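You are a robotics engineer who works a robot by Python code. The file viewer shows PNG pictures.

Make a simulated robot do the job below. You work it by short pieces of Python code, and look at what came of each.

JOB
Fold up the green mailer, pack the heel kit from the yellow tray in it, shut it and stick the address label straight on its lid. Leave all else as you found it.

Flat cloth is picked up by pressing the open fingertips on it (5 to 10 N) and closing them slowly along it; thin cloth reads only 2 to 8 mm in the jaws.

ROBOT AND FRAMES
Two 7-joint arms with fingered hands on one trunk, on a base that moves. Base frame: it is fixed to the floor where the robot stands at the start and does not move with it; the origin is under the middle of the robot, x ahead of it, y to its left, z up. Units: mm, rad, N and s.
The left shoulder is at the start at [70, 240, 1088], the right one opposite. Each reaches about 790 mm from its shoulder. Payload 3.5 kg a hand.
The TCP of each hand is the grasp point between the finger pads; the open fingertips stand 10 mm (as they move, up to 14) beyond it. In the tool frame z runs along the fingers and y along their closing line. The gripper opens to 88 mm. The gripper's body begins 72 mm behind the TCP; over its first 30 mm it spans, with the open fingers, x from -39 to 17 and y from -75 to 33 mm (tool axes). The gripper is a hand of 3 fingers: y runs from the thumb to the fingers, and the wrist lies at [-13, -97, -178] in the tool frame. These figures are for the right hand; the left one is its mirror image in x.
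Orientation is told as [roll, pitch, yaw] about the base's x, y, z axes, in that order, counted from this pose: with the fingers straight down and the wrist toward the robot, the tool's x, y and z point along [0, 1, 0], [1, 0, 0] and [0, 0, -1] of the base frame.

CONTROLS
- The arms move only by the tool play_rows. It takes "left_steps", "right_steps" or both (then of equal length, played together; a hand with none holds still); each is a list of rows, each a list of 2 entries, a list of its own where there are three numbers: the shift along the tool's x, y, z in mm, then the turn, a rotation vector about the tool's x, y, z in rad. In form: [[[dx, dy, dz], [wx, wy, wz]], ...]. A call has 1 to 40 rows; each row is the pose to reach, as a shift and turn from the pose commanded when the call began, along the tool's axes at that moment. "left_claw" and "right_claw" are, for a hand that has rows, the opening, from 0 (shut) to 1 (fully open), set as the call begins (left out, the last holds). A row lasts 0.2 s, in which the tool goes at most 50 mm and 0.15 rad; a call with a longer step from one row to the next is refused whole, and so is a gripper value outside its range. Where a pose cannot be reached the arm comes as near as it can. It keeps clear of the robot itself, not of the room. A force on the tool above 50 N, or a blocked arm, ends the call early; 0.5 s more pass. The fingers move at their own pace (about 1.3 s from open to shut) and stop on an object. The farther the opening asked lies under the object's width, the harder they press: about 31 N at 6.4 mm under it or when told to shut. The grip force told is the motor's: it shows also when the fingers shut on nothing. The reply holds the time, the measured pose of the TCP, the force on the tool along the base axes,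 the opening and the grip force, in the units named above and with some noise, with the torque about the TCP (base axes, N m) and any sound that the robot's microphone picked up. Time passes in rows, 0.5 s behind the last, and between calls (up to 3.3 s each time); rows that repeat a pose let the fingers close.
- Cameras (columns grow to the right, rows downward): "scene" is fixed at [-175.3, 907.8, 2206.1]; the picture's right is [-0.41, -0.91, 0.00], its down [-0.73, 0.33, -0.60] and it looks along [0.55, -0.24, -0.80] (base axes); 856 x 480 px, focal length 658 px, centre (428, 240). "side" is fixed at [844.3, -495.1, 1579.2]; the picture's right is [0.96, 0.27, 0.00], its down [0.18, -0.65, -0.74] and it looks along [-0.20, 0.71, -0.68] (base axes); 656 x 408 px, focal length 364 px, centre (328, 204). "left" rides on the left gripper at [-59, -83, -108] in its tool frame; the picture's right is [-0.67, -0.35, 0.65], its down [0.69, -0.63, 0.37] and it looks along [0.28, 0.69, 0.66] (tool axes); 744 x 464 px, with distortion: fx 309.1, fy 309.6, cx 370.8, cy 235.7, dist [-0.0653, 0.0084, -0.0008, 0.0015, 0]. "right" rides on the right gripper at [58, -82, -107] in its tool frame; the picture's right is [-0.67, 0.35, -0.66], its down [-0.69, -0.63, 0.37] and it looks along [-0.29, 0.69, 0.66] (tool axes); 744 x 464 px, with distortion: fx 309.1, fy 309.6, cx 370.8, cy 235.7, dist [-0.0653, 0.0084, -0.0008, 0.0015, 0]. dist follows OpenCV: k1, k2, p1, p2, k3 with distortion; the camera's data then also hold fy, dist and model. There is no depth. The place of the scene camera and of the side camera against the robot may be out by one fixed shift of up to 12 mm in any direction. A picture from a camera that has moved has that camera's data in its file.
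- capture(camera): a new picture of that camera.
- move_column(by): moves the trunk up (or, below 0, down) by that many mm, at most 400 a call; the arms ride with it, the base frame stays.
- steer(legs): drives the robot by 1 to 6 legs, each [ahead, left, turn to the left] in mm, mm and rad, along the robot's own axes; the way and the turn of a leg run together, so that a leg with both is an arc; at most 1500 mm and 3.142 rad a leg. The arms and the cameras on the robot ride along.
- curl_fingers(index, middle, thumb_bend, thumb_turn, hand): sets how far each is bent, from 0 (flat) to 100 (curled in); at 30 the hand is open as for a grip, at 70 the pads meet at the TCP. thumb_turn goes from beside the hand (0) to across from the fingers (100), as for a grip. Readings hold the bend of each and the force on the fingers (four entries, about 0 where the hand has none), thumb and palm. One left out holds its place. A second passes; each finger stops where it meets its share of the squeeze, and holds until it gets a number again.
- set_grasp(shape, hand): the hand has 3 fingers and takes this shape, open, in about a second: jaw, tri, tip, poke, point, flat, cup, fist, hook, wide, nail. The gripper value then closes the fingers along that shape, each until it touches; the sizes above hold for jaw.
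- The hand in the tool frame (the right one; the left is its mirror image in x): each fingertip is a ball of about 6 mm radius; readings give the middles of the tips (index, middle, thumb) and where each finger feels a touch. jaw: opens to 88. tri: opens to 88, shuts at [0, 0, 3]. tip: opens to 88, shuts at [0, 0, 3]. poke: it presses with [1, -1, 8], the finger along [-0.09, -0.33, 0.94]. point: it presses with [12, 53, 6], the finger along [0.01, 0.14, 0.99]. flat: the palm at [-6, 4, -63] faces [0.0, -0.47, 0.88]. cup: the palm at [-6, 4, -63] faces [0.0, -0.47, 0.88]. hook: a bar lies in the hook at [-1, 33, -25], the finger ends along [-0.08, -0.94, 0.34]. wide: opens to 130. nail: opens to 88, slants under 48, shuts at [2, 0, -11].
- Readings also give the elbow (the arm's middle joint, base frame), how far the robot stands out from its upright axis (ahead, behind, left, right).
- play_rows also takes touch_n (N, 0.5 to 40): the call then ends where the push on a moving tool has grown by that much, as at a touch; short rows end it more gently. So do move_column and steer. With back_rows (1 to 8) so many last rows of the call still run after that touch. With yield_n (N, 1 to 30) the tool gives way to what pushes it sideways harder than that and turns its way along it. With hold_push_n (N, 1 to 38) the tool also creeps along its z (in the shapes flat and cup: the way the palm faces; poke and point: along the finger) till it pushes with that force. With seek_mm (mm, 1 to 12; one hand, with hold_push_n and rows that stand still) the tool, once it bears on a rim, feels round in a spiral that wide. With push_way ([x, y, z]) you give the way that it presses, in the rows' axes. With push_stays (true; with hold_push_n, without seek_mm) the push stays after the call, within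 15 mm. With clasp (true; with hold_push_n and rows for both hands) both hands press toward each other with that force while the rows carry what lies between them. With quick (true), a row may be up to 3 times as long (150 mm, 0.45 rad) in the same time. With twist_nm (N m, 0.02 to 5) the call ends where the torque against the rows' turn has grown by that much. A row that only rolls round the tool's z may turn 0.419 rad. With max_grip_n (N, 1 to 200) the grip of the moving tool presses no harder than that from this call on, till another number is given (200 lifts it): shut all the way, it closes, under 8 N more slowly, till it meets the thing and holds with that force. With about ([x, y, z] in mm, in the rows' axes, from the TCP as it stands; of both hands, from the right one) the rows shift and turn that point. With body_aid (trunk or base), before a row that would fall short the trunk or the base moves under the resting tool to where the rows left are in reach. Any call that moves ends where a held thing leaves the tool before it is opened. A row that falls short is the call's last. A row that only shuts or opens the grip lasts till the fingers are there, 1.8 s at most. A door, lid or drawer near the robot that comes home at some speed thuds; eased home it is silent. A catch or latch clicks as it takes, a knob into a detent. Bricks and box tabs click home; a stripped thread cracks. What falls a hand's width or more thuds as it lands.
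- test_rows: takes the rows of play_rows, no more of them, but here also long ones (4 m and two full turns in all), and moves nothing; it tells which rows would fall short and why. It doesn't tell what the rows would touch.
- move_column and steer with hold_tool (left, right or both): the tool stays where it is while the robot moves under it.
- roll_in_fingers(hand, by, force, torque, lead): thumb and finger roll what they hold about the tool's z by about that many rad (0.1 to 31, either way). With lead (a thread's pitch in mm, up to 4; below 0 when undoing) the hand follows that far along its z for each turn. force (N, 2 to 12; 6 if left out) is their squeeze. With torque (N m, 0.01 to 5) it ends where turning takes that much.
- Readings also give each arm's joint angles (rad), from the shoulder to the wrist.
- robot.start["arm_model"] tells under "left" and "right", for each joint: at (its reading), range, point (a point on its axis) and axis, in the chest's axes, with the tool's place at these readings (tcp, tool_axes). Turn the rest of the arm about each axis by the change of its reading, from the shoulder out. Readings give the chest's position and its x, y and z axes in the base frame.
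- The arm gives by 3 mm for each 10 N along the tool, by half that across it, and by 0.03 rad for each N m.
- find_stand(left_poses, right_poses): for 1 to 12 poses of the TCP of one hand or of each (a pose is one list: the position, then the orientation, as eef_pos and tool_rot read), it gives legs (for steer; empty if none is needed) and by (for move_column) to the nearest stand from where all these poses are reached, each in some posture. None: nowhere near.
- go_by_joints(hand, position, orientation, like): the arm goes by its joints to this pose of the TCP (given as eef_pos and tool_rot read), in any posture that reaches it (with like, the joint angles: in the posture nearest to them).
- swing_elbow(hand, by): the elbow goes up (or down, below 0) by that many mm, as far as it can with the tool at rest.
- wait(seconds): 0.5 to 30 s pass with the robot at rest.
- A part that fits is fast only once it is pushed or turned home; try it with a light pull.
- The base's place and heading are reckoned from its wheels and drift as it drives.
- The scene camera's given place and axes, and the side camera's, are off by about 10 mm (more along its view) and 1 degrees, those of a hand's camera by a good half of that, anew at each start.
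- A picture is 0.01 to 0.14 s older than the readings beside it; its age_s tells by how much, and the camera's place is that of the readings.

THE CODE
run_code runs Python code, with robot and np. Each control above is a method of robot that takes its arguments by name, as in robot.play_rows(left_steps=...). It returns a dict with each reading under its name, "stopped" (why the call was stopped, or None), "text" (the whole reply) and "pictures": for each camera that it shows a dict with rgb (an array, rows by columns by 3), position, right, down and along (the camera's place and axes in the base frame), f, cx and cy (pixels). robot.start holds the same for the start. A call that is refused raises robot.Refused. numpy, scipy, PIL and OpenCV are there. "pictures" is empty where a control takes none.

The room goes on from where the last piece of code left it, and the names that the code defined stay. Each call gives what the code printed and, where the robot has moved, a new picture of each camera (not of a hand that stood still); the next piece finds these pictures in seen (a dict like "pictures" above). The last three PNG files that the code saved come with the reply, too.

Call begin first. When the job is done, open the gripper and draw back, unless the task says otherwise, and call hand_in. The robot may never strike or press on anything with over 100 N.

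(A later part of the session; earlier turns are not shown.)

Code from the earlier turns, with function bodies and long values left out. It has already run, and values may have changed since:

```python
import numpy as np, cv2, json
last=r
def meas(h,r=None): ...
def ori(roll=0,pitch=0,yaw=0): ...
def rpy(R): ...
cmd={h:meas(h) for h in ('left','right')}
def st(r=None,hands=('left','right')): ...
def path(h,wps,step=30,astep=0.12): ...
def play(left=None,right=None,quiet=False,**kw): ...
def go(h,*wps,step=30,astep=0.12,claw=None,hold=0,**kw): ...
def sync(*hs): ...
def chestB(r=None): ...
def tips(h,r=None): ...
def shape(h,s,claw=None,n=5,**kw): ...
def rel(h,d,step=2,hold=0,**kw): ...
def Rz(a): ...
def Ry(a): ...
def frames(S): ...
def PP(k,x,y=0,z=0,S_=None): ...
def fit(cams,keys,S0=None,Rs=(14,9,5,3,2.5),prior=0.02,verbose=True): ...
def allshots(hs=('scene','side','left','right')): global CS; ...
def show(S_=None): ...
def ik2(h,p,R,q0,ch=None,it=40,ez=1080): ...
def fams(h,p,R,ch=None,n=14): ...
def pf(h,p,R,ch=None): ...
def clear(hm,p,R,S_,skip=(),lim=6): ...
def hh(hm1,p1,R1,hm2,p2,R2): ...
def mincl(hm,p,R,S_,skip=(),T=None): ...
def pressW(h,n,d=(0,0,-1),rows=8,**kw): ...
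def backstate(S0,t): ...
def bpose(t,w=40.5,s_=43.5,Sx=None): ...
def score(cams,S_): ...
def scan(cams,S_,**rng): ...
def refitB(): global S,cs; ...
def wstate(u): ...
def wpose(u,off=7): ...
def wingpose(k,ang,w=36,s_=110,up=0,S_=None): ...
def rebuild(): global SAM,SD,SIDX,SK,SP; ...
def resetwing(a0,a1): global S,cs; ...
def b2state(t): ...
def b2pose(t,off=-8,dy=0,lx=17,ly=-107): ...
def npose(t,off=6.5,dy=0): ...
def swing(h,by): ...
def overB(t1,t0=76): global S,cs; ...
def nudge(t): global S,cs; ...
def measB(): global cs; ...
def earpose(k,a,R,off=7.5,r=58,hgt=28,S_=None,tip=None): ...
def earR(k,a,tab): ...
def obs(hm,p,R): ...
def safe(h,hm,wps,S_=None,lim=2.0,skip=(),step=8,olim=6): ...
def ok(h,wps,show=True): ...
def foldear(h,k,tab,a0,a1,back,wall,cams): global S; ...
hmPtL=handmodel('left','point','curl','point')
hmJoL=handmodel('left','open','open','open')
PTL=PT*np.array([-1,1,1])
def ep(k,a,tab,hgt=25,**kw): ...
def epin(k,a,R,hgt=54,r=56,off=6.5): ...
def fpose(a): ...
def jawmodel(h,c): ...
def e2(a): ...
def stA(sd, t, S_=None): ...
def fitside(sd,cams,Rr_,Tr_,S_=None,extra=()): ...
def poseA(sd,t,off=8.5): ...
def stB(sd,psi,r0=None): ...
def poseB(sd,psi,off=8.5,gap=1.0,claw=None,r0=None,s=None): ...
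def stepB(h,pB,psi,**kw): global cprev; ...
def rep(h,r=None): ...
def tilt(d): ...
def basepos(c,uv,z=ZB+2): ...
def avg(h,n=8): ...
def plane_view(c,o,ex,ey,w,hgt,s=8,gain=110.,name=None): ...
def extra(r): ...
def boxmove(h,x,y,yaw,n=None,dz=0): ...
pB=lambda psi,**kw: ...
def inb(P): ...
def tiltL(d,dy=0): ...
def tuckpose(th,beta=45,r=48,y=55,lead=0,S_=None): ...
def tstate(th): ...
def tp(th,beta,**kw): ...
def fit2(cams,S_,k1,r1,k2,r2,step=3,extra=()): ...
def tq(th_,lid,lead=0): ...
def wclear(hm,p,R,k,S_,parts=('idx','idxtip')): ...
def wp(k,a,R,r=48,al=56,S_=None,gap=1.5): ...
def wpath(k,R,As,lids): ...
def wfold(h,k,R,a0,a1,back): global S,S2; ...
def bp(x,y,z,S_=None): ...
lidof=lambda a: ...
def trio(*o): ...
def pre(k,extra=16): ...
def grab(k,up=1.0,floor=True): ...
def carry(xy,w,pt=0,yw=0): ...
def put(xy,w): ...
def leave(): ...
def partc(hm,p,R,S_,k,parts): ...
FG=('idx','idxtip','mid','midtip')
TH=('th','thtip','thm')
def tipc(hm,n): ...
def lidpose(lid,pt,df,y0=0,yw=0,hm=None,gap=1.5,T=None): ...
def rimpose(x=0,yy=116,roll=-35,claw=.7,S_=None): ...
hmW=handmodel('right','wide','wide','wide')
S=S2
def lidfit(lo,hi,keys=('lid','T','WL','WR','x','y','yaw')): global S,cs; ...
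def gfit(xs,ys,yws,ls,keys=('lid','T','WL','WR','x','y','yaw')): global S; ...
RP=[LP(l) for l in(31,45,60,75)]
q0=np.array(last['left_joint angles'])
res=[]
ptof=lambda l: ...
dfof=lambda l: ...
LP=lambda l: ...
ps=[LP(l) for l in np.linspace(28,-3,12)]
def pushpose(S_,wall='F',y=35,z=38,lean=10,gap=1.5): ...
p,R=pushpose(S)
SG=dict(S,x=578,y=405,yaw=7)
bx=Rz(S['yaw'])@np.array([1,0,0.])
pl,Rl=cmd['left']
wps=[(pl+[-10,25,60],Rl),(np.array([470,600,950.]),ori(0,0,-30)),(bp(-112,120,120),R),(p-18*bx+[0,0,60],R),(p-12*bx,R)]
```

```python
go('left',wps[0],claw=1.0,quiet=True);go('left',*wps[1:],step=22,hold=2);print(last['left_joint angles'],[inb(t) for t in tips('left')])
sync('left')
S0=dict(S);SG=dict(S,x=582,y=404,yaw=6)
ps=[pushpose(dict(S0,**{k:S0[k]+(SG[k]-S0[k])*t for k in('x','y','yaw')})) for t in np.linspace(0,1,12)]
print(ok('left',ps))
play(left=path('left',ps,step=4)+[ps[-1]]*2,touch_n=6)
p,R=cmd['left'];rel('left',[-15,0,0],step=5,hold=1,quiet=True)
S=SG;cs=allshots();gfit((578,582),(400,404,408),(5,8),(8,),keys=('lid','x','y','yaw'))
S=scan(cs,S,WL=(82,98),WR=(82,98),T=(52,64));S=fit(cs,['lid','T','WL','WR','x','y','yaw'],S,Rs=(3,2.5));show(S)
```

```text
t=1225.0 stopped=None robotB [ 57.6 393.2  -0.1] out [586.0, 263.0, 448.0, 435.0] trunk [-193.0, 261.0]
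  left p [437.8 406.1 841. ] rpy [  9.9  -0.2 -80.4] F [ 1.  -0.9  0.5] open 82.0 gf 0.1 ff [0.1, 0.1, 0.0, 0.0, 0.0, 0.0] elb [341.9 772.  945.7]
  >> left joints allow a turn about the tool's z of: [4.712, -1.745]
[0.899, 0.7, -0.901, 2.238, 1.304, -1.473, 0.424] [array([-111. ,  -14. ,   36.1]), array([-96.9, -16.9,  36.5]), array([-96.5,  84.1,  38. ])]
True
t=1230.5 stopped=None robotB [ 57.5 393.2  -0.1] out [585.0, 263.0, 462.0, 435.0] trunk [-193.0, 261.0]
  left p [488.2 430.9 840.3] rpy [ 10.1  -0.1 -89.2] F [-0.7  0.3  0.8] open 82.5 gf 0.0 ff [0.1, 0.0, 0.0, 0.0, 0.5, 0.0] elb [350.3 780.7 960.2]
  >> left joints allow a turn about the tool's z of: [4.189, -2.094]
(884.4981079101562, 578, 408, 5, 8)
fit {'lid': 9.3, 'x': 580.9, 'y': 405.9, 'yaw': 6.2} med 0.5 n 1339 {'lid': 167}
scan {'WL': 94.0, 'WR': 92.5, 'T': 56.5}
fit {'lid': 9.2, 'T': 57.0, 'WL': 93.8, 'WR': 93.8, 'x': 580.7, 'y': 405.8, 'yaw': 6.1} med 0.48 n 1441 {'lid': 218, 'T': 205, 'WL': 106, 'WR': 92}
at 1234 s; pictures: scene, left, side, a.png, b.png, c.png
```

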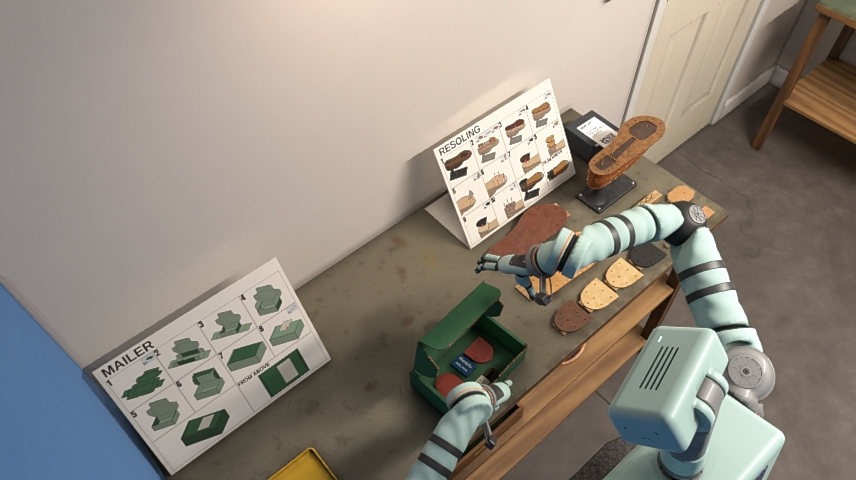

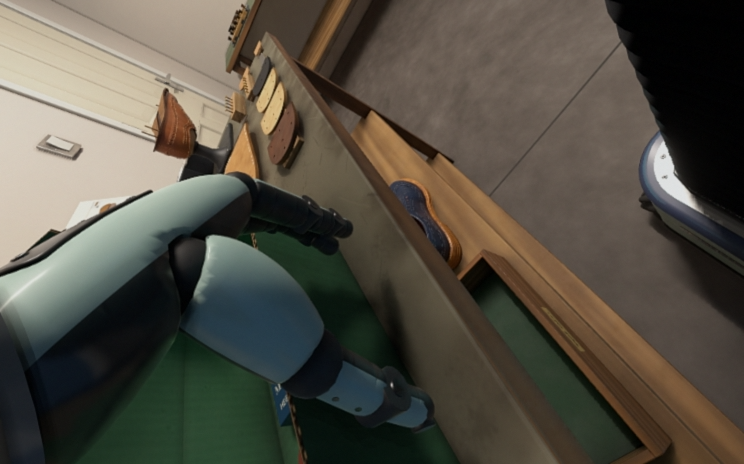

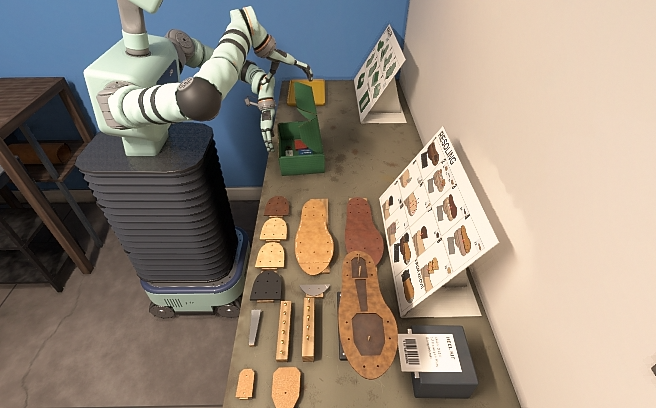

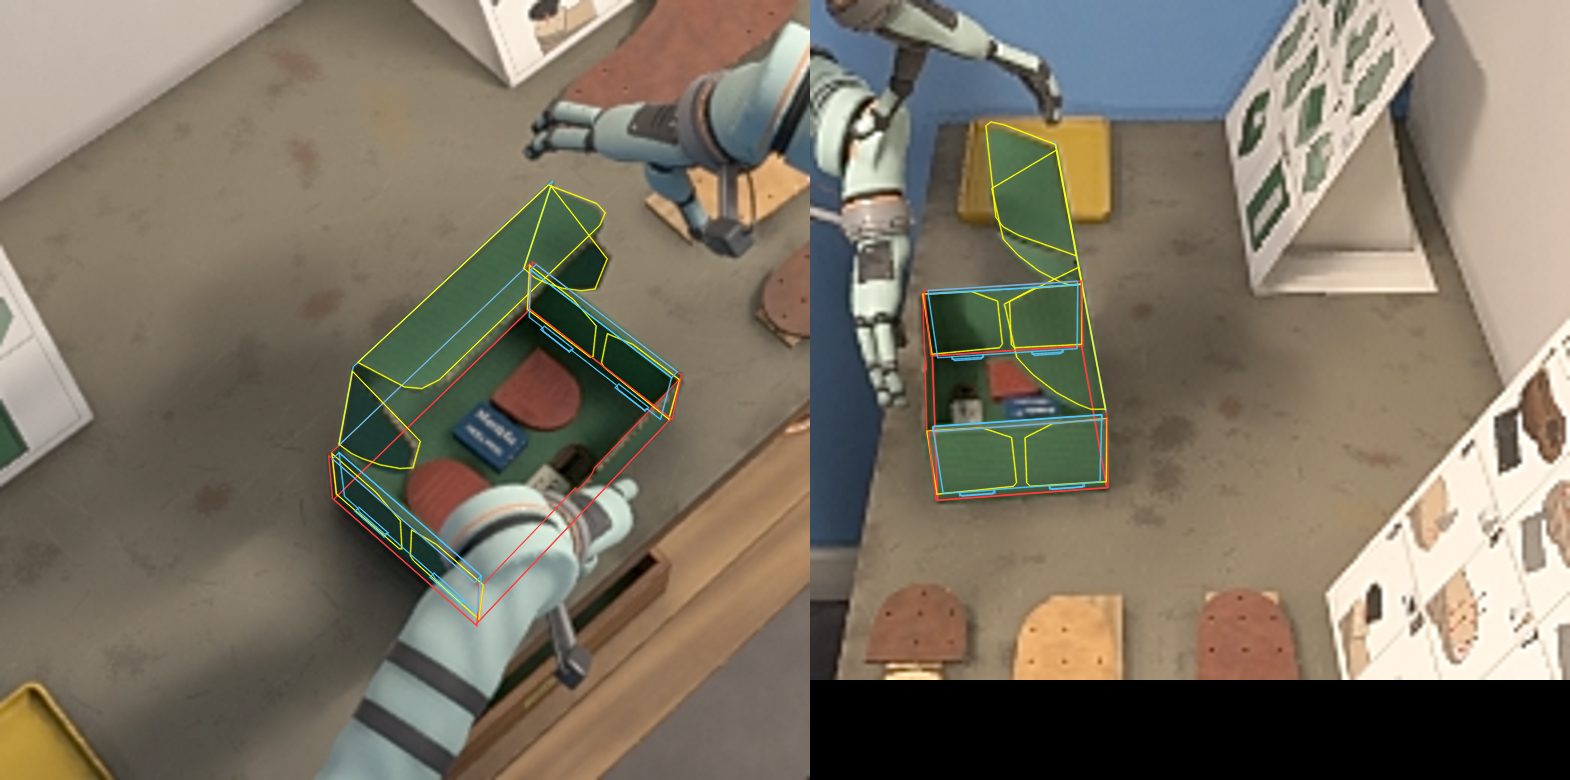

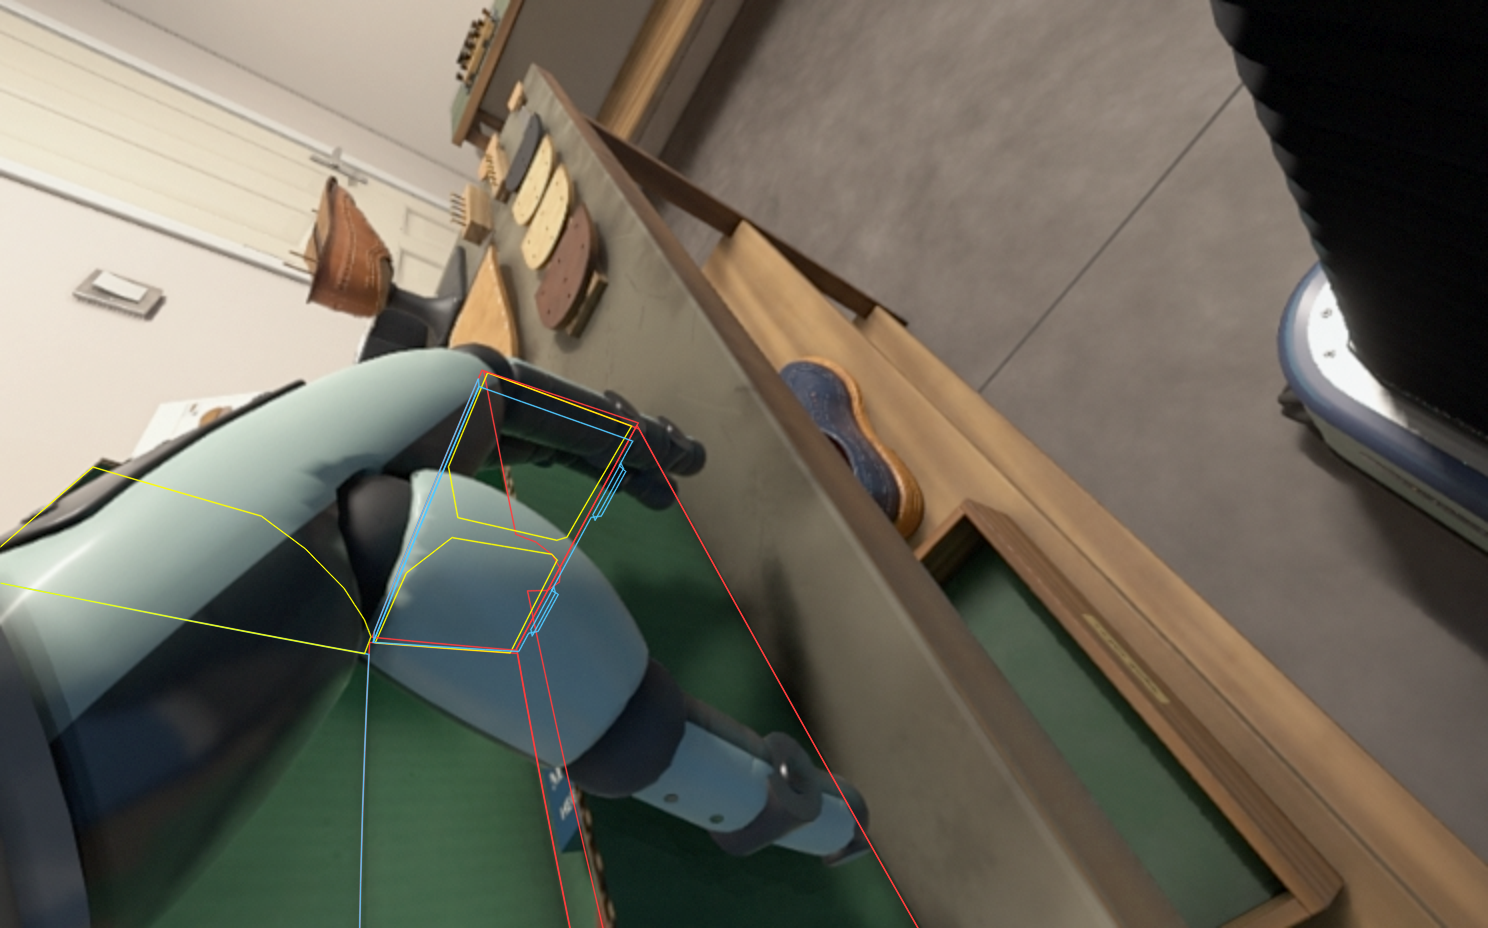

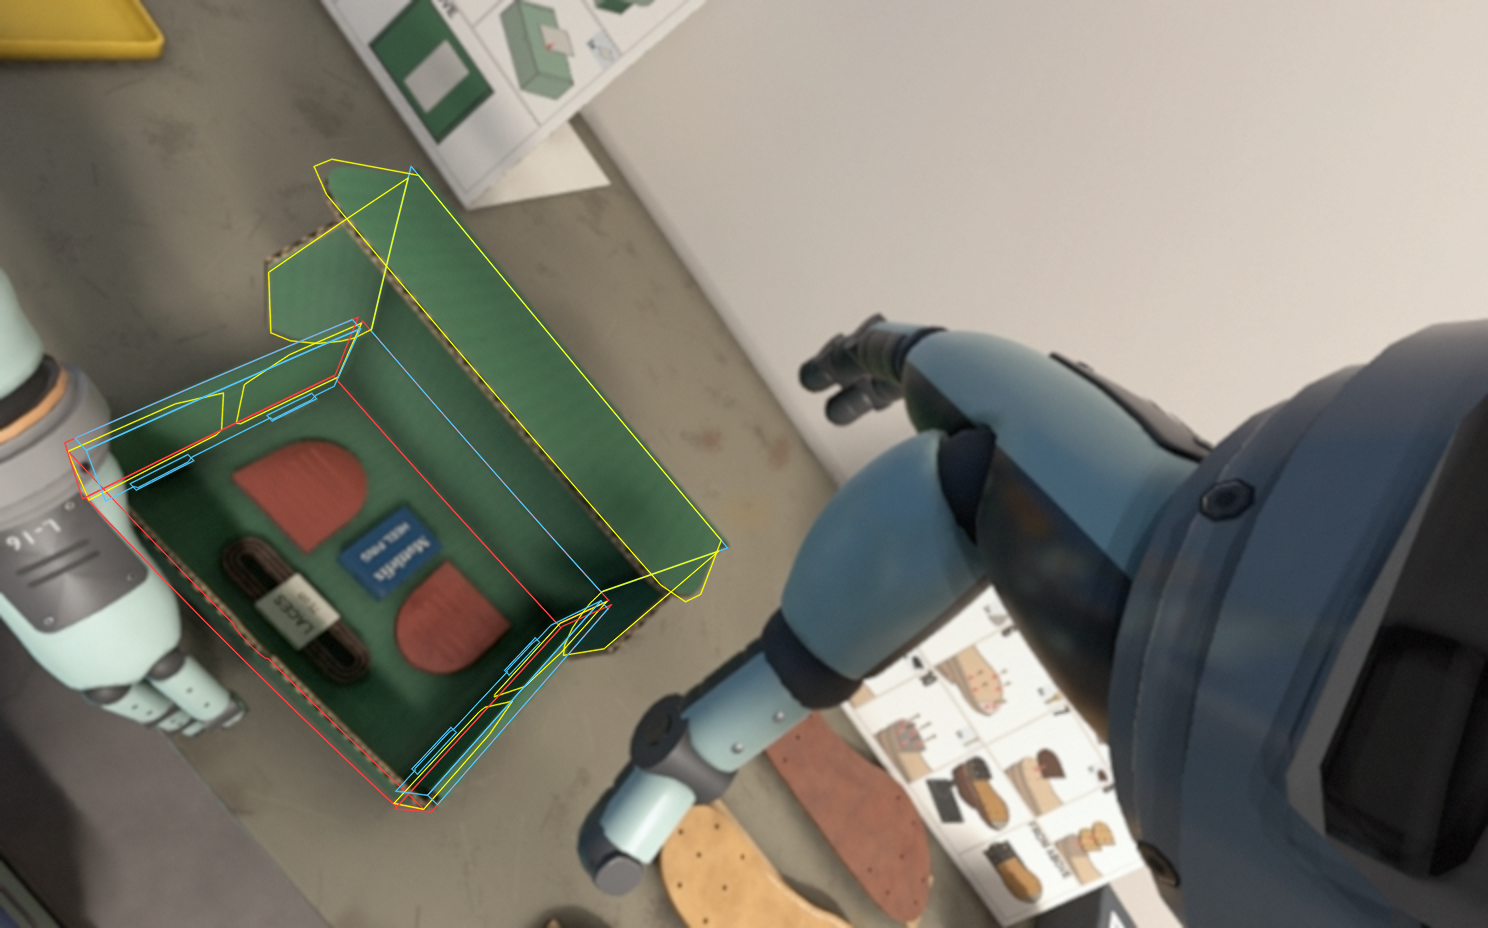

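```python
def stoppose(S_,y=35,z=42,lean=5,pt=-20,gap=1.5):
    hm=hmJoL;a=tipc(hm,'idxtip');b=tipc(hm,'thtip')
    R0=Ry(lean)@ori(0,pt,-90);w=R0@(a-b);R1=Rz(-np.degrees(np.arctan2(w[0],-w[1])))@R0;R=Rz(S_['yaw'])@R1
    for off in np.arange(110,78,-.25):
        p=bp(off,y,z,S_)-R@((a+b)/2)
        if wclear(hm,p,R,'B',S_,('idx','idxtip','mid','midtip','th','thtip','thm'))<=gap: break
    return p,R
for y,z,lean,pt in[(30,46,5,-20),(35,46,8,-20),(30,44,6,-26),(25,44,8,-26)]:
    pb,Rb=stoppose(S,y,z,lean,pt);d={}
    for l in(9,20,30,45,60):
        for k,v in clear(hmJoL,pb,Rb,dict(S,lid=l),lim=12).items(): d[k]=min(v,d.get(k,99))
    print(y,z,lean,pt,pb,d);print([(np.round(x[0],1).tolist(),round(x[1],2)) for x in fams('left',pb,Rb,n=8)])
CLW=.68;hmC=jawmodel('right',CLW)
def thpose(lid,T,pt,rt,y0=0,yw=0,gap=1.5):
    S_=dict(S,lid=lid,T=T);R=ori(0,pt,S['yaw']+yw);tp_=tipc(hmC,'thtip')
    for off in np.arange(20,5,-.25):
        p=PP('T',rt,y0,-off,S_)-R@tp_
        if wclear(hmC,p,R,'T',S_,TH)<=gap: break
    return p,R,S_
TAB=np.array([(9,57,0,48),(21,68,0,47),(36,80,-5,45),(46,90,-12,43),(54,100,-20,41),(59,105,-26,40),(66,104,-31,38),(72,101,-34,36)],float)
for row in TAB:
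    p,R,S_=thpose(*row);tipT=inb(PP('T',66.8,0,0,S_))
    print(row,inb(p),'tip',tipT,'fingers/lid',round(wclear(hmC,p,R,'lid',S_,FG),1),{k:v for k,v in clear(hmC,p,R,S_,lim=7).items() if not k.startswith(('thtip/T','th/T'))},[(np.round(x[0],1).tolist(),round(x[1],2)) for x in fams('right',p,R,n=5)[:1]])
```

```text
30 46 5 -20 [663.6 445.2 849.8] {'thm/B': 3.4, 'thtip/B': 1.8, 'idx/B': 1.7, 'th/B': 1.9, 'idxtip/B': 1.3, 'thm/lid': 0.4, 'palm/lid': 9.3, 'idx/lid': 1.7, 'th/lid': 3.1, 'idxtip/lid': 2.0}
[([1.5, 0.7, -1.6, 1.0, -0.5, 1.0, 1.4], np.float64(0.94)), ([1.2, 0.6, -0.9, 1.0, 2.4, -1.2, -0.8], np.float64(0.43))]
35 46 8 -20 [663.1 450.2 849.7] {'thm/B': 5.5, 'thtip/B': 1.8, 'idx/B': 2.3, 'th/B': 2.7, 'idxtip/B': 1.3, 'idx/lid': 2.3, 'th/lid': 5.4, 'thm/lid': 3.3, 'idxtip/lid': 2.5}
[([1.5, 0.7, -1.6, 0.9, -0.6, 1.1, 1.4], np.float64(0.86)), ([1.2, 0.6, -0.8, 0.9, 2.4, -1.4, -0.8], np.float64(0.43)), ([1.7, 0.6, -2.2, 0.9, -2.4, -1.1, -1.5], np.float64(0.37))]
30 44 6 -26 [664.6 445.5 847.7] {'thm/B': 1.4, 'thtip/B': 3.0, 'idx/B': 3.3, 'th/B': 3.3, 'idxtip/B': 2.2, 'thm/lid': 1.3, 'palm/lid': 11.2, 'idx/lid': 3.2, 'th/lid': 6.1, 'idxtip/lid': 2.9}
[([1.5, 0.7, -1.6, 0.9, -0.4, 1.1, 1.2], np.float64(0.88)), ([1.7, 0.6, -2.1, 0.9, -2.4, -1.1, -1.6], np.float64(0.43)), ([1.2, 0.6, -0.8, 0.9, 2.5, -1.3, -0.9], np.float64(0.38))]
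25 44 8 -26 [664.4 440.4 847.7] {'thm/B': 2.7, 'thtip/B': 2.2, 'idx/B': 3.1, 'th/B': 3.1, 'idxtip/B': 1.5, 'idx/lid': 2.9, 'th/lid': 7.1, 'thm/lid': 2.6, 'idxtip/lid': 2.4}
[([1.5, 0.6, -1.6, 0.8, -0.5, 1.1, 1.2], np.float64(0.81)), ([1.7, 0.6, -2.1, 0.8, -2.4, -1.2, -1.5], np.float64(0.44)), ([1.2, 0.5, -0.7, 0.8, 2.4, -1.4, -0.9], np.float64(0.41))]
[ 9. 57.  0. 48.] [ 51.6  -0.  249. ] tip [ -5.4   0.  246.8] fingers/lid 34.9 {} [([2.0, 0.6, -1.3, 1.5, 1.7, -1.6, 1.7], np.float64(1.0))]
[21. 68.  0. 47.] [ 15.   -0.  223.8] tip [-41.4  -0.  213.5] fingers/lid 19.5 {} [([2.0, 0.7, -1.4, 1.7, 1.7, -1.6, 1.9], np.float64(0.8))]
[36. 80. -5. 45.] [-17.2   0.  187.8] tip [-69.1   0.  165.3] fingers/lid 11.5 {} [([1.9, 0.7, -1.4, 1.9, 1.5, -1.7, 2.1], np.float64(0.58))]
[ 46.  90. -12.  43.] [-29.8   0.  162.5] tip [-75.3   0.  129.8] fingers/lid 9.3 {} [([1.7, 0.7, -1.4, 2.1, 1.3, -1.9, 2.3], np.float64(0.46))]
[ 54. 100. -20.  41.] [-34.8   0.  143.5] tip [-71.8   0.  102.1] fingers/lid 10.3 {} [([1.5, 0.6, -1.3, 2.1, 1.1, -2.1, 2.3], np.float64(0.39))]
[ 59. 105. -26.  40.] [-37.4  -0.  133.2] tip [-68.3   0.   87.2] fingers/lid 12.0 {} [([1.5, 0.6, -1.3, 2.2, 1.0, -2.1, 2.4], np.float64(0.35))]
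[ 66. 104. -31.  38.] [-43.3   0.  120.2] tip [-70.   -0.   69.8] fingers/lid 12.5 {} [([1.4, 0.6, -1.4, 2.2, 0.9, -2.2, 2.5], np.float64(0.33))]
[ 72. 101. -34.  36.] [-48.   -0.  108.7] tip [-72.3  -0.   55. ] fingers/lid 12.3 {} [([1.4, 0.6, -1.5, 2.2, 0.8, -2.2, 2.5], np.float64(0.33))]
at 1234 s; pictures: none, as the robot has not moved
```

```python
pb,Rb=stoppose(S,35,42,9,-20);bx=Rz(S['yaw'])@np.array([1,0,0.]);by=Rz(S['yaw'])@np.array([0,1,0.])
sync();pl,Rl=cmd['left']
wps=[(pl+[-5,30,50],Rl),(np.array([480,620,920.]),ori(0,-10,-75)),(np.array([640,640,890.]),ori(0,-20,-75)),(pb+20*bx+120*by+[0,0,15],Rb),(pb+14*bx,Rb)]
safe('left',hmJoL,wps,lim=6);go('left',*wps,step=25,hold=2);print(last['left_joint angles'])
shape('right','jaw',CLW,n=5);print(last['right_fingertips'],tipc(hmC,'idxtip'),tipc(hmC,'midtip'),tipc(hmC,'thtip'))
sync('right');p0,R0,_=thpose(9,57,0,48,y0=8)
wps=[(p0+[0,0,45],R0),(p0+[0,0,14],R0)];safe('right',hmC,wps,lim=5);go('right',*wps,step=20,hold=2)
cs=allshots();S=fit(cs,['lid','T','F','x','y','yaw'],S,Rs=(5,3,2.5));show(S);print([inb(t) for t in tips('left')],clear(hmJoL,*meas('left'),S,lim=18))
```

```text
min clearance 15.3 (77.3, 'cardM', 'wrist')
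t=1242.9 stopped=None robotB [ 57.5 393.2  -0.1] out [698.0, 263.0, 361.0, 435.0] trunk [-193.0, 261.0]
  left p [676.9 452.4 844.6] rpy [ -9.8 -19.7 -80.9] F [0.3 0.8 1.1] open 81.8 gf 0.1 ff [0.1, 0.0, 0.0, 0.0, 0.0, 0.0] elb [415.  677.2 995.3]
  >> left joints allow a turn about the tool's z of: [0.175, -2.967]
[1.225, 0.445, -0.583, 0.738, 2.281, -1.543, -0.749]
[[4.8, 36.1, 2.5], [-8.9, 37.0, 2.5], [-0.1, -37.0, 2.1]] [ 4.5 35.7  2.7] [-9.  35.7  2.7] [  0.  -36.2   2. ]
min clearance 14.5 (237.7, 'cardM', 'idx')
t=1250.3 stopped=None robotB [ 57.5 393.2  -0.1] out [697.0, 263.0, 364.0, 324.0] trunk [-193.0, 261.0]
  right p [ 632.6  419.3 1064. ] rpy [ 0.  -0.2  6.4] F [-0.  -0.1 -0.6] open 59.7 gf 0.1 ff [0.0, 0.0, 0.0, 0.0, 0.0, 0.1] elb [ 436.5  126.2 1197.2]
  >> right joints allow a turn about the tool's z of: [1.222, -1.92]
fit {'lid': 9.6, 'T': 57.1, 'F': 90.1, 'x': 580.6, 'y': 405.6, 'yaw': 5.9} med 0.3 n 1287 {'lid': 175, 'T': 171, 'F': 152}
[array([97.7, -9.3, 57.6]), array([111.5, -11.6,  54. ]), array([98.5, 83. , 24.7])] {'thm/B': 17.4, 'thtip/B': 15.7, 'idx/B': 16.8, 'th/B': 17.0, 'idxtip/B': 15.6, 'idx/lid': 17.2, 'thm/lid': 17.4, 'idxtip/lid': 17.5}
at 1253 s; pictures: scene, right, left, side, a.png, b.png, c.png
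```

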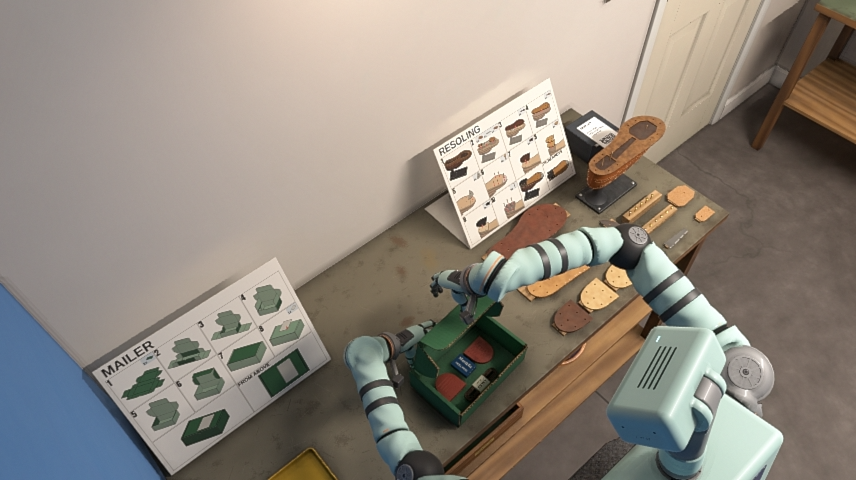

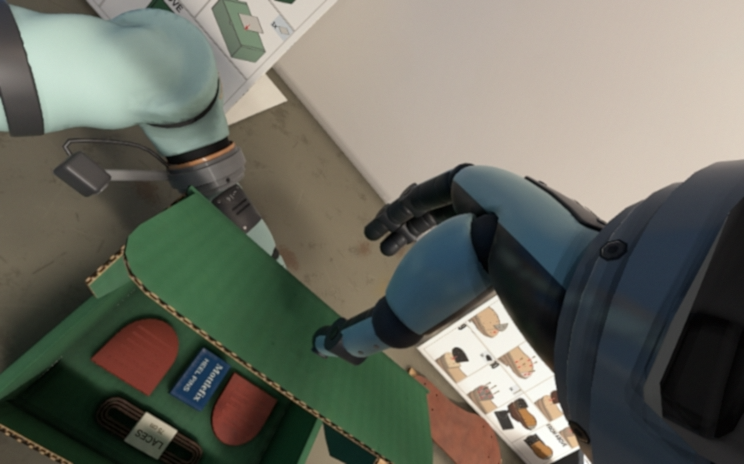

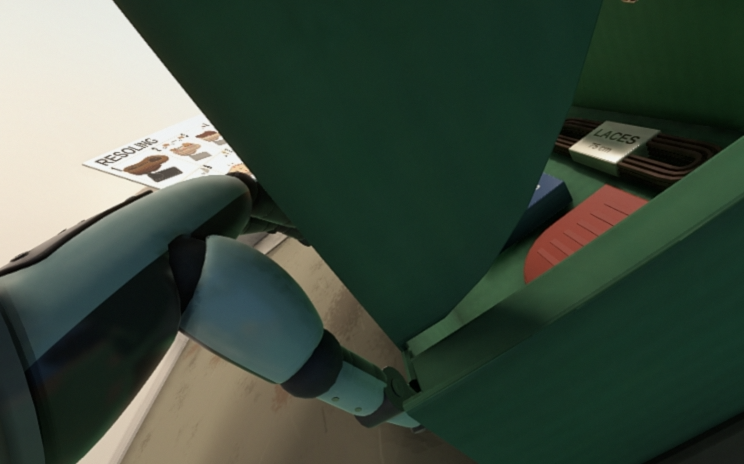

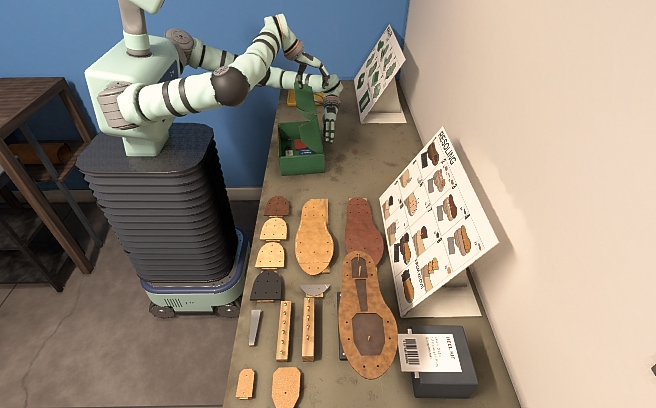

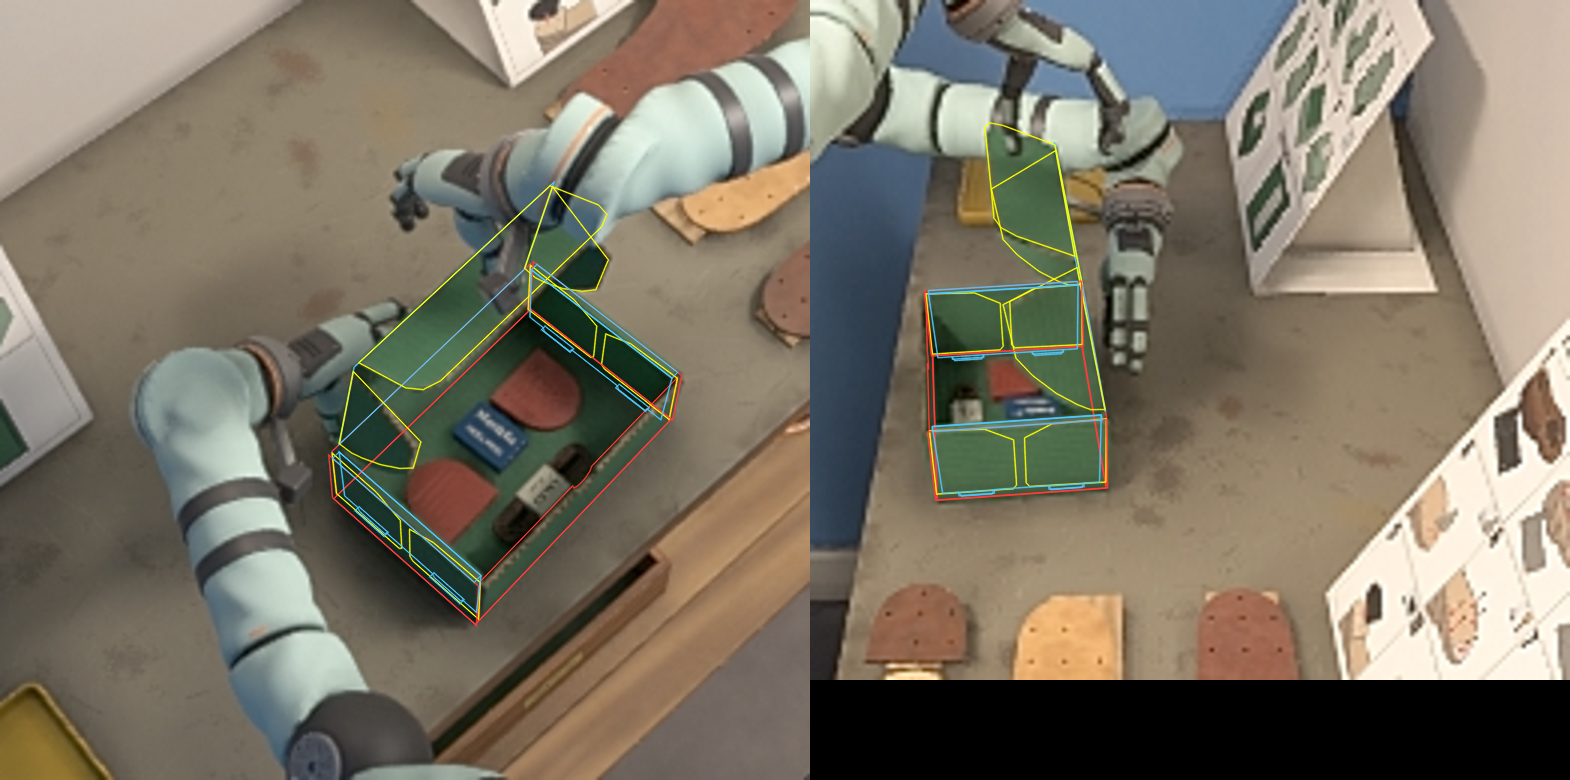

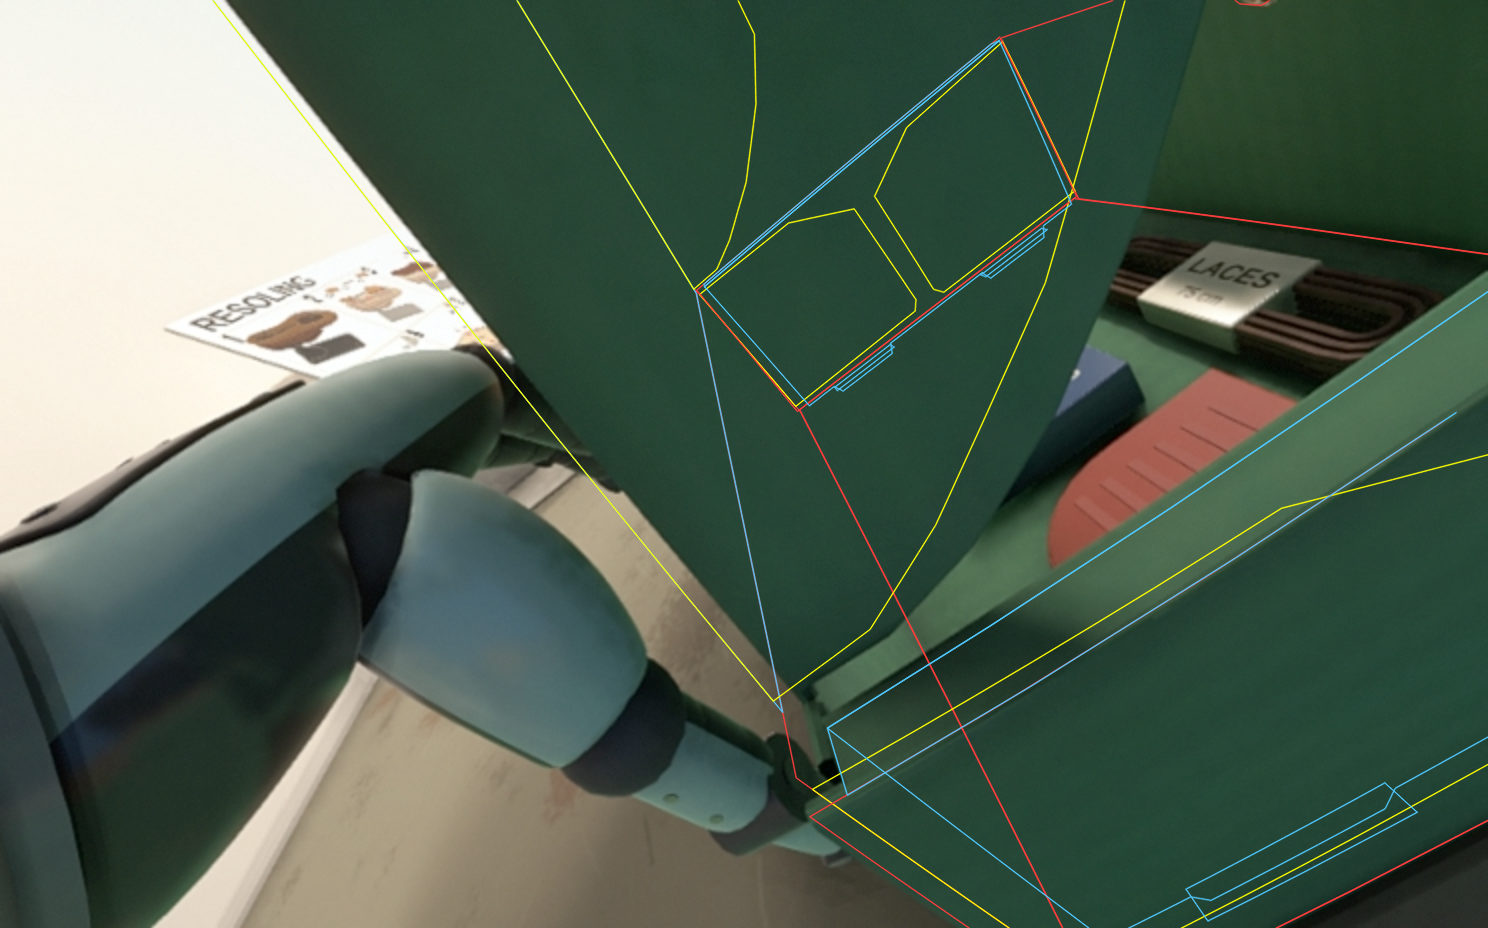

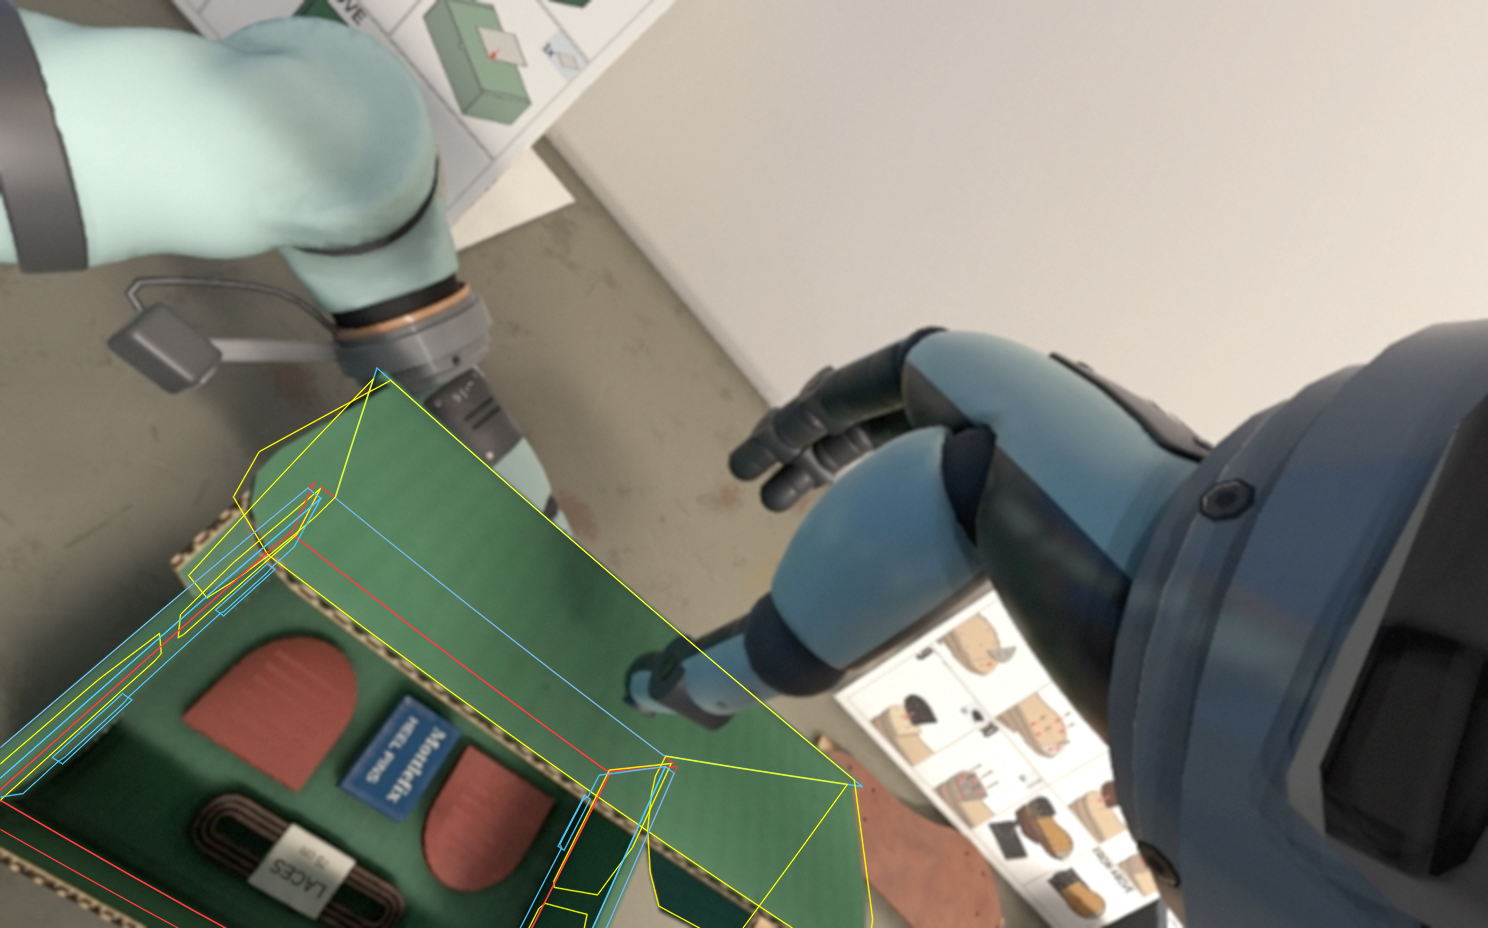

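```python
S['B']=91.;S['lid']-=2;S['F']=87.5;S=fit(cs,['lid','T'],S,Rs=(3,2.5))
sync();d=wclear(hmJoL,*cmd['left'],'B',S,('idx','idxtip','th','thtip','thm'));print(d)
rel('left',-bx*(d-2.0),step=2,hold=2,quiet=True);print(clear(hmJoL,*meas('left'),S,lim=4));rep('left')
TAB=np.array([(7,57,0,48),(19,68,0,47),(34,80,-2,45),(44,90,-7,43),(52,99,-14,41),(57,104,-19,40),(64,103,-24,38),(70,100,-27,36)],float)
def TP(l,dT=0,y0=6):
    T,pt,rt=[np.interp(l,TAB[:,0],TAB[:,i]) for i in(1,2,3)];return thpose(l,T+dT,pt,rt,y0=y0)[:2]
for l in(44,52,57,64,70):
    p,R=TP(l);print(l,round(wclear(hmC,p,R,'lid',dict(S,lid=l),FG),1),hh(hmC,p,R,hmJoL,*meas('left')),inb(PP('T',66.8,0,0,dict(S,lid=l,T=np.interp(l,TAB[:,0],TAB[:,1])))))
ps=[TP(l) for l in np.linspace(7,34,11)]
print(ok('right',ps+[TP(l) for l in(44,52,57,64,70)]))
play(right=path('right',ps,step=6)+[ps[-1]]*3);rep('left')
def ltfit(l,T):
    global S,cs
    cs=allshots();S2=fit2(cs,S,'lid',(l-10,l+10,2),'T',(T-15,T+15,3));S=fit(cs,['lid','T','x','y','yaw'],S2,Rs=(5,3,2.5));show(S)
    t=tips('right')[2];Tt=frames(S)['T'];print('thumb in tuck',np.round((t-Tt[:3,3])@Tt[:3,:3],1),'tip',inb(PP('T',66.8,0,0)),'fingers/lid',round(wclear(hmC,*meas('right'),'lid',S,FG),1))
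ltfit(34,80)
```

```text
fit {'lid': 6.6, 'T': 62.1} med 0.3 n 1294 {'lid': 173, 'T': 175}
16.54991022299481
{'thtip/B': 2.6, 'idxtip/B': 3.7}
  F [-0.1  0.5 -0.3] open 81.8 gf 0.1 ff [0.0, 0.1, 0.0, 0.1, 0.0, 0.1] tips [ 48.4  50.  -49.4] None {}
44 5.6 (91.1, 'idxtip', 'palm') [-77.9   0.  129.8]
52 5.9 (90.3, 'idxtip', 'idx') [-75.4  -0.  102.7]
57 6.8 (90.3, 'idxtip', 'idx') [-72.   -0.   87.6]
64 7.1 (93.8, 'idxtip', 'idx') [-73.7  -0.   70.1]
70 6.6 (96.6, 'idxtip', 'idx') [-76.1  -0.   55.2]
True
t=1265.1 stopped=None robotB [ 57.5 393.2  -0.1] out [684.0, 263.0, 381.0, 341.0] trunk [-193.0, 261.0]
  right p [561.4 410.8 989. ] rpy [-0.1 -1.9  6. ] F [-0.3 -0.8  1.1] open 59.0 gf 0.1 ff [0.0, 0.1, 0.0, 0.1, 1.6, 0.1] elb [ 439.1  100.2 1170.8]
  >> right joints allow a turn about the tool's z of: [1.222, -2.618]
  F [-0.1  0.4 -0.1] open 81.8 gf 0.0 ff [0.1, 0.0, 0.1, 0.0, 0.0, 0.0] tips [ 48.4  50.  -49.4] None {}
fit {'lid': 33.0, 'T': 76.5} med 0.31 n 1149 {'lid': 196, 'T': 161}
fit {'lid': 33.2, 'T': 76.3, 'x': 581.1, 'y': 405.3, 'yaw': 5.8} med 0.32 n 1152 {'lid': 198, 'T': 159}
thumb in tuck [47.6  7.3 -5.8] tip [-71.9  -0.  171.3] fingers/lid 8.6
at 1268 s; pictures: scene, right, left, side, a.png, b.png, c.png
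```

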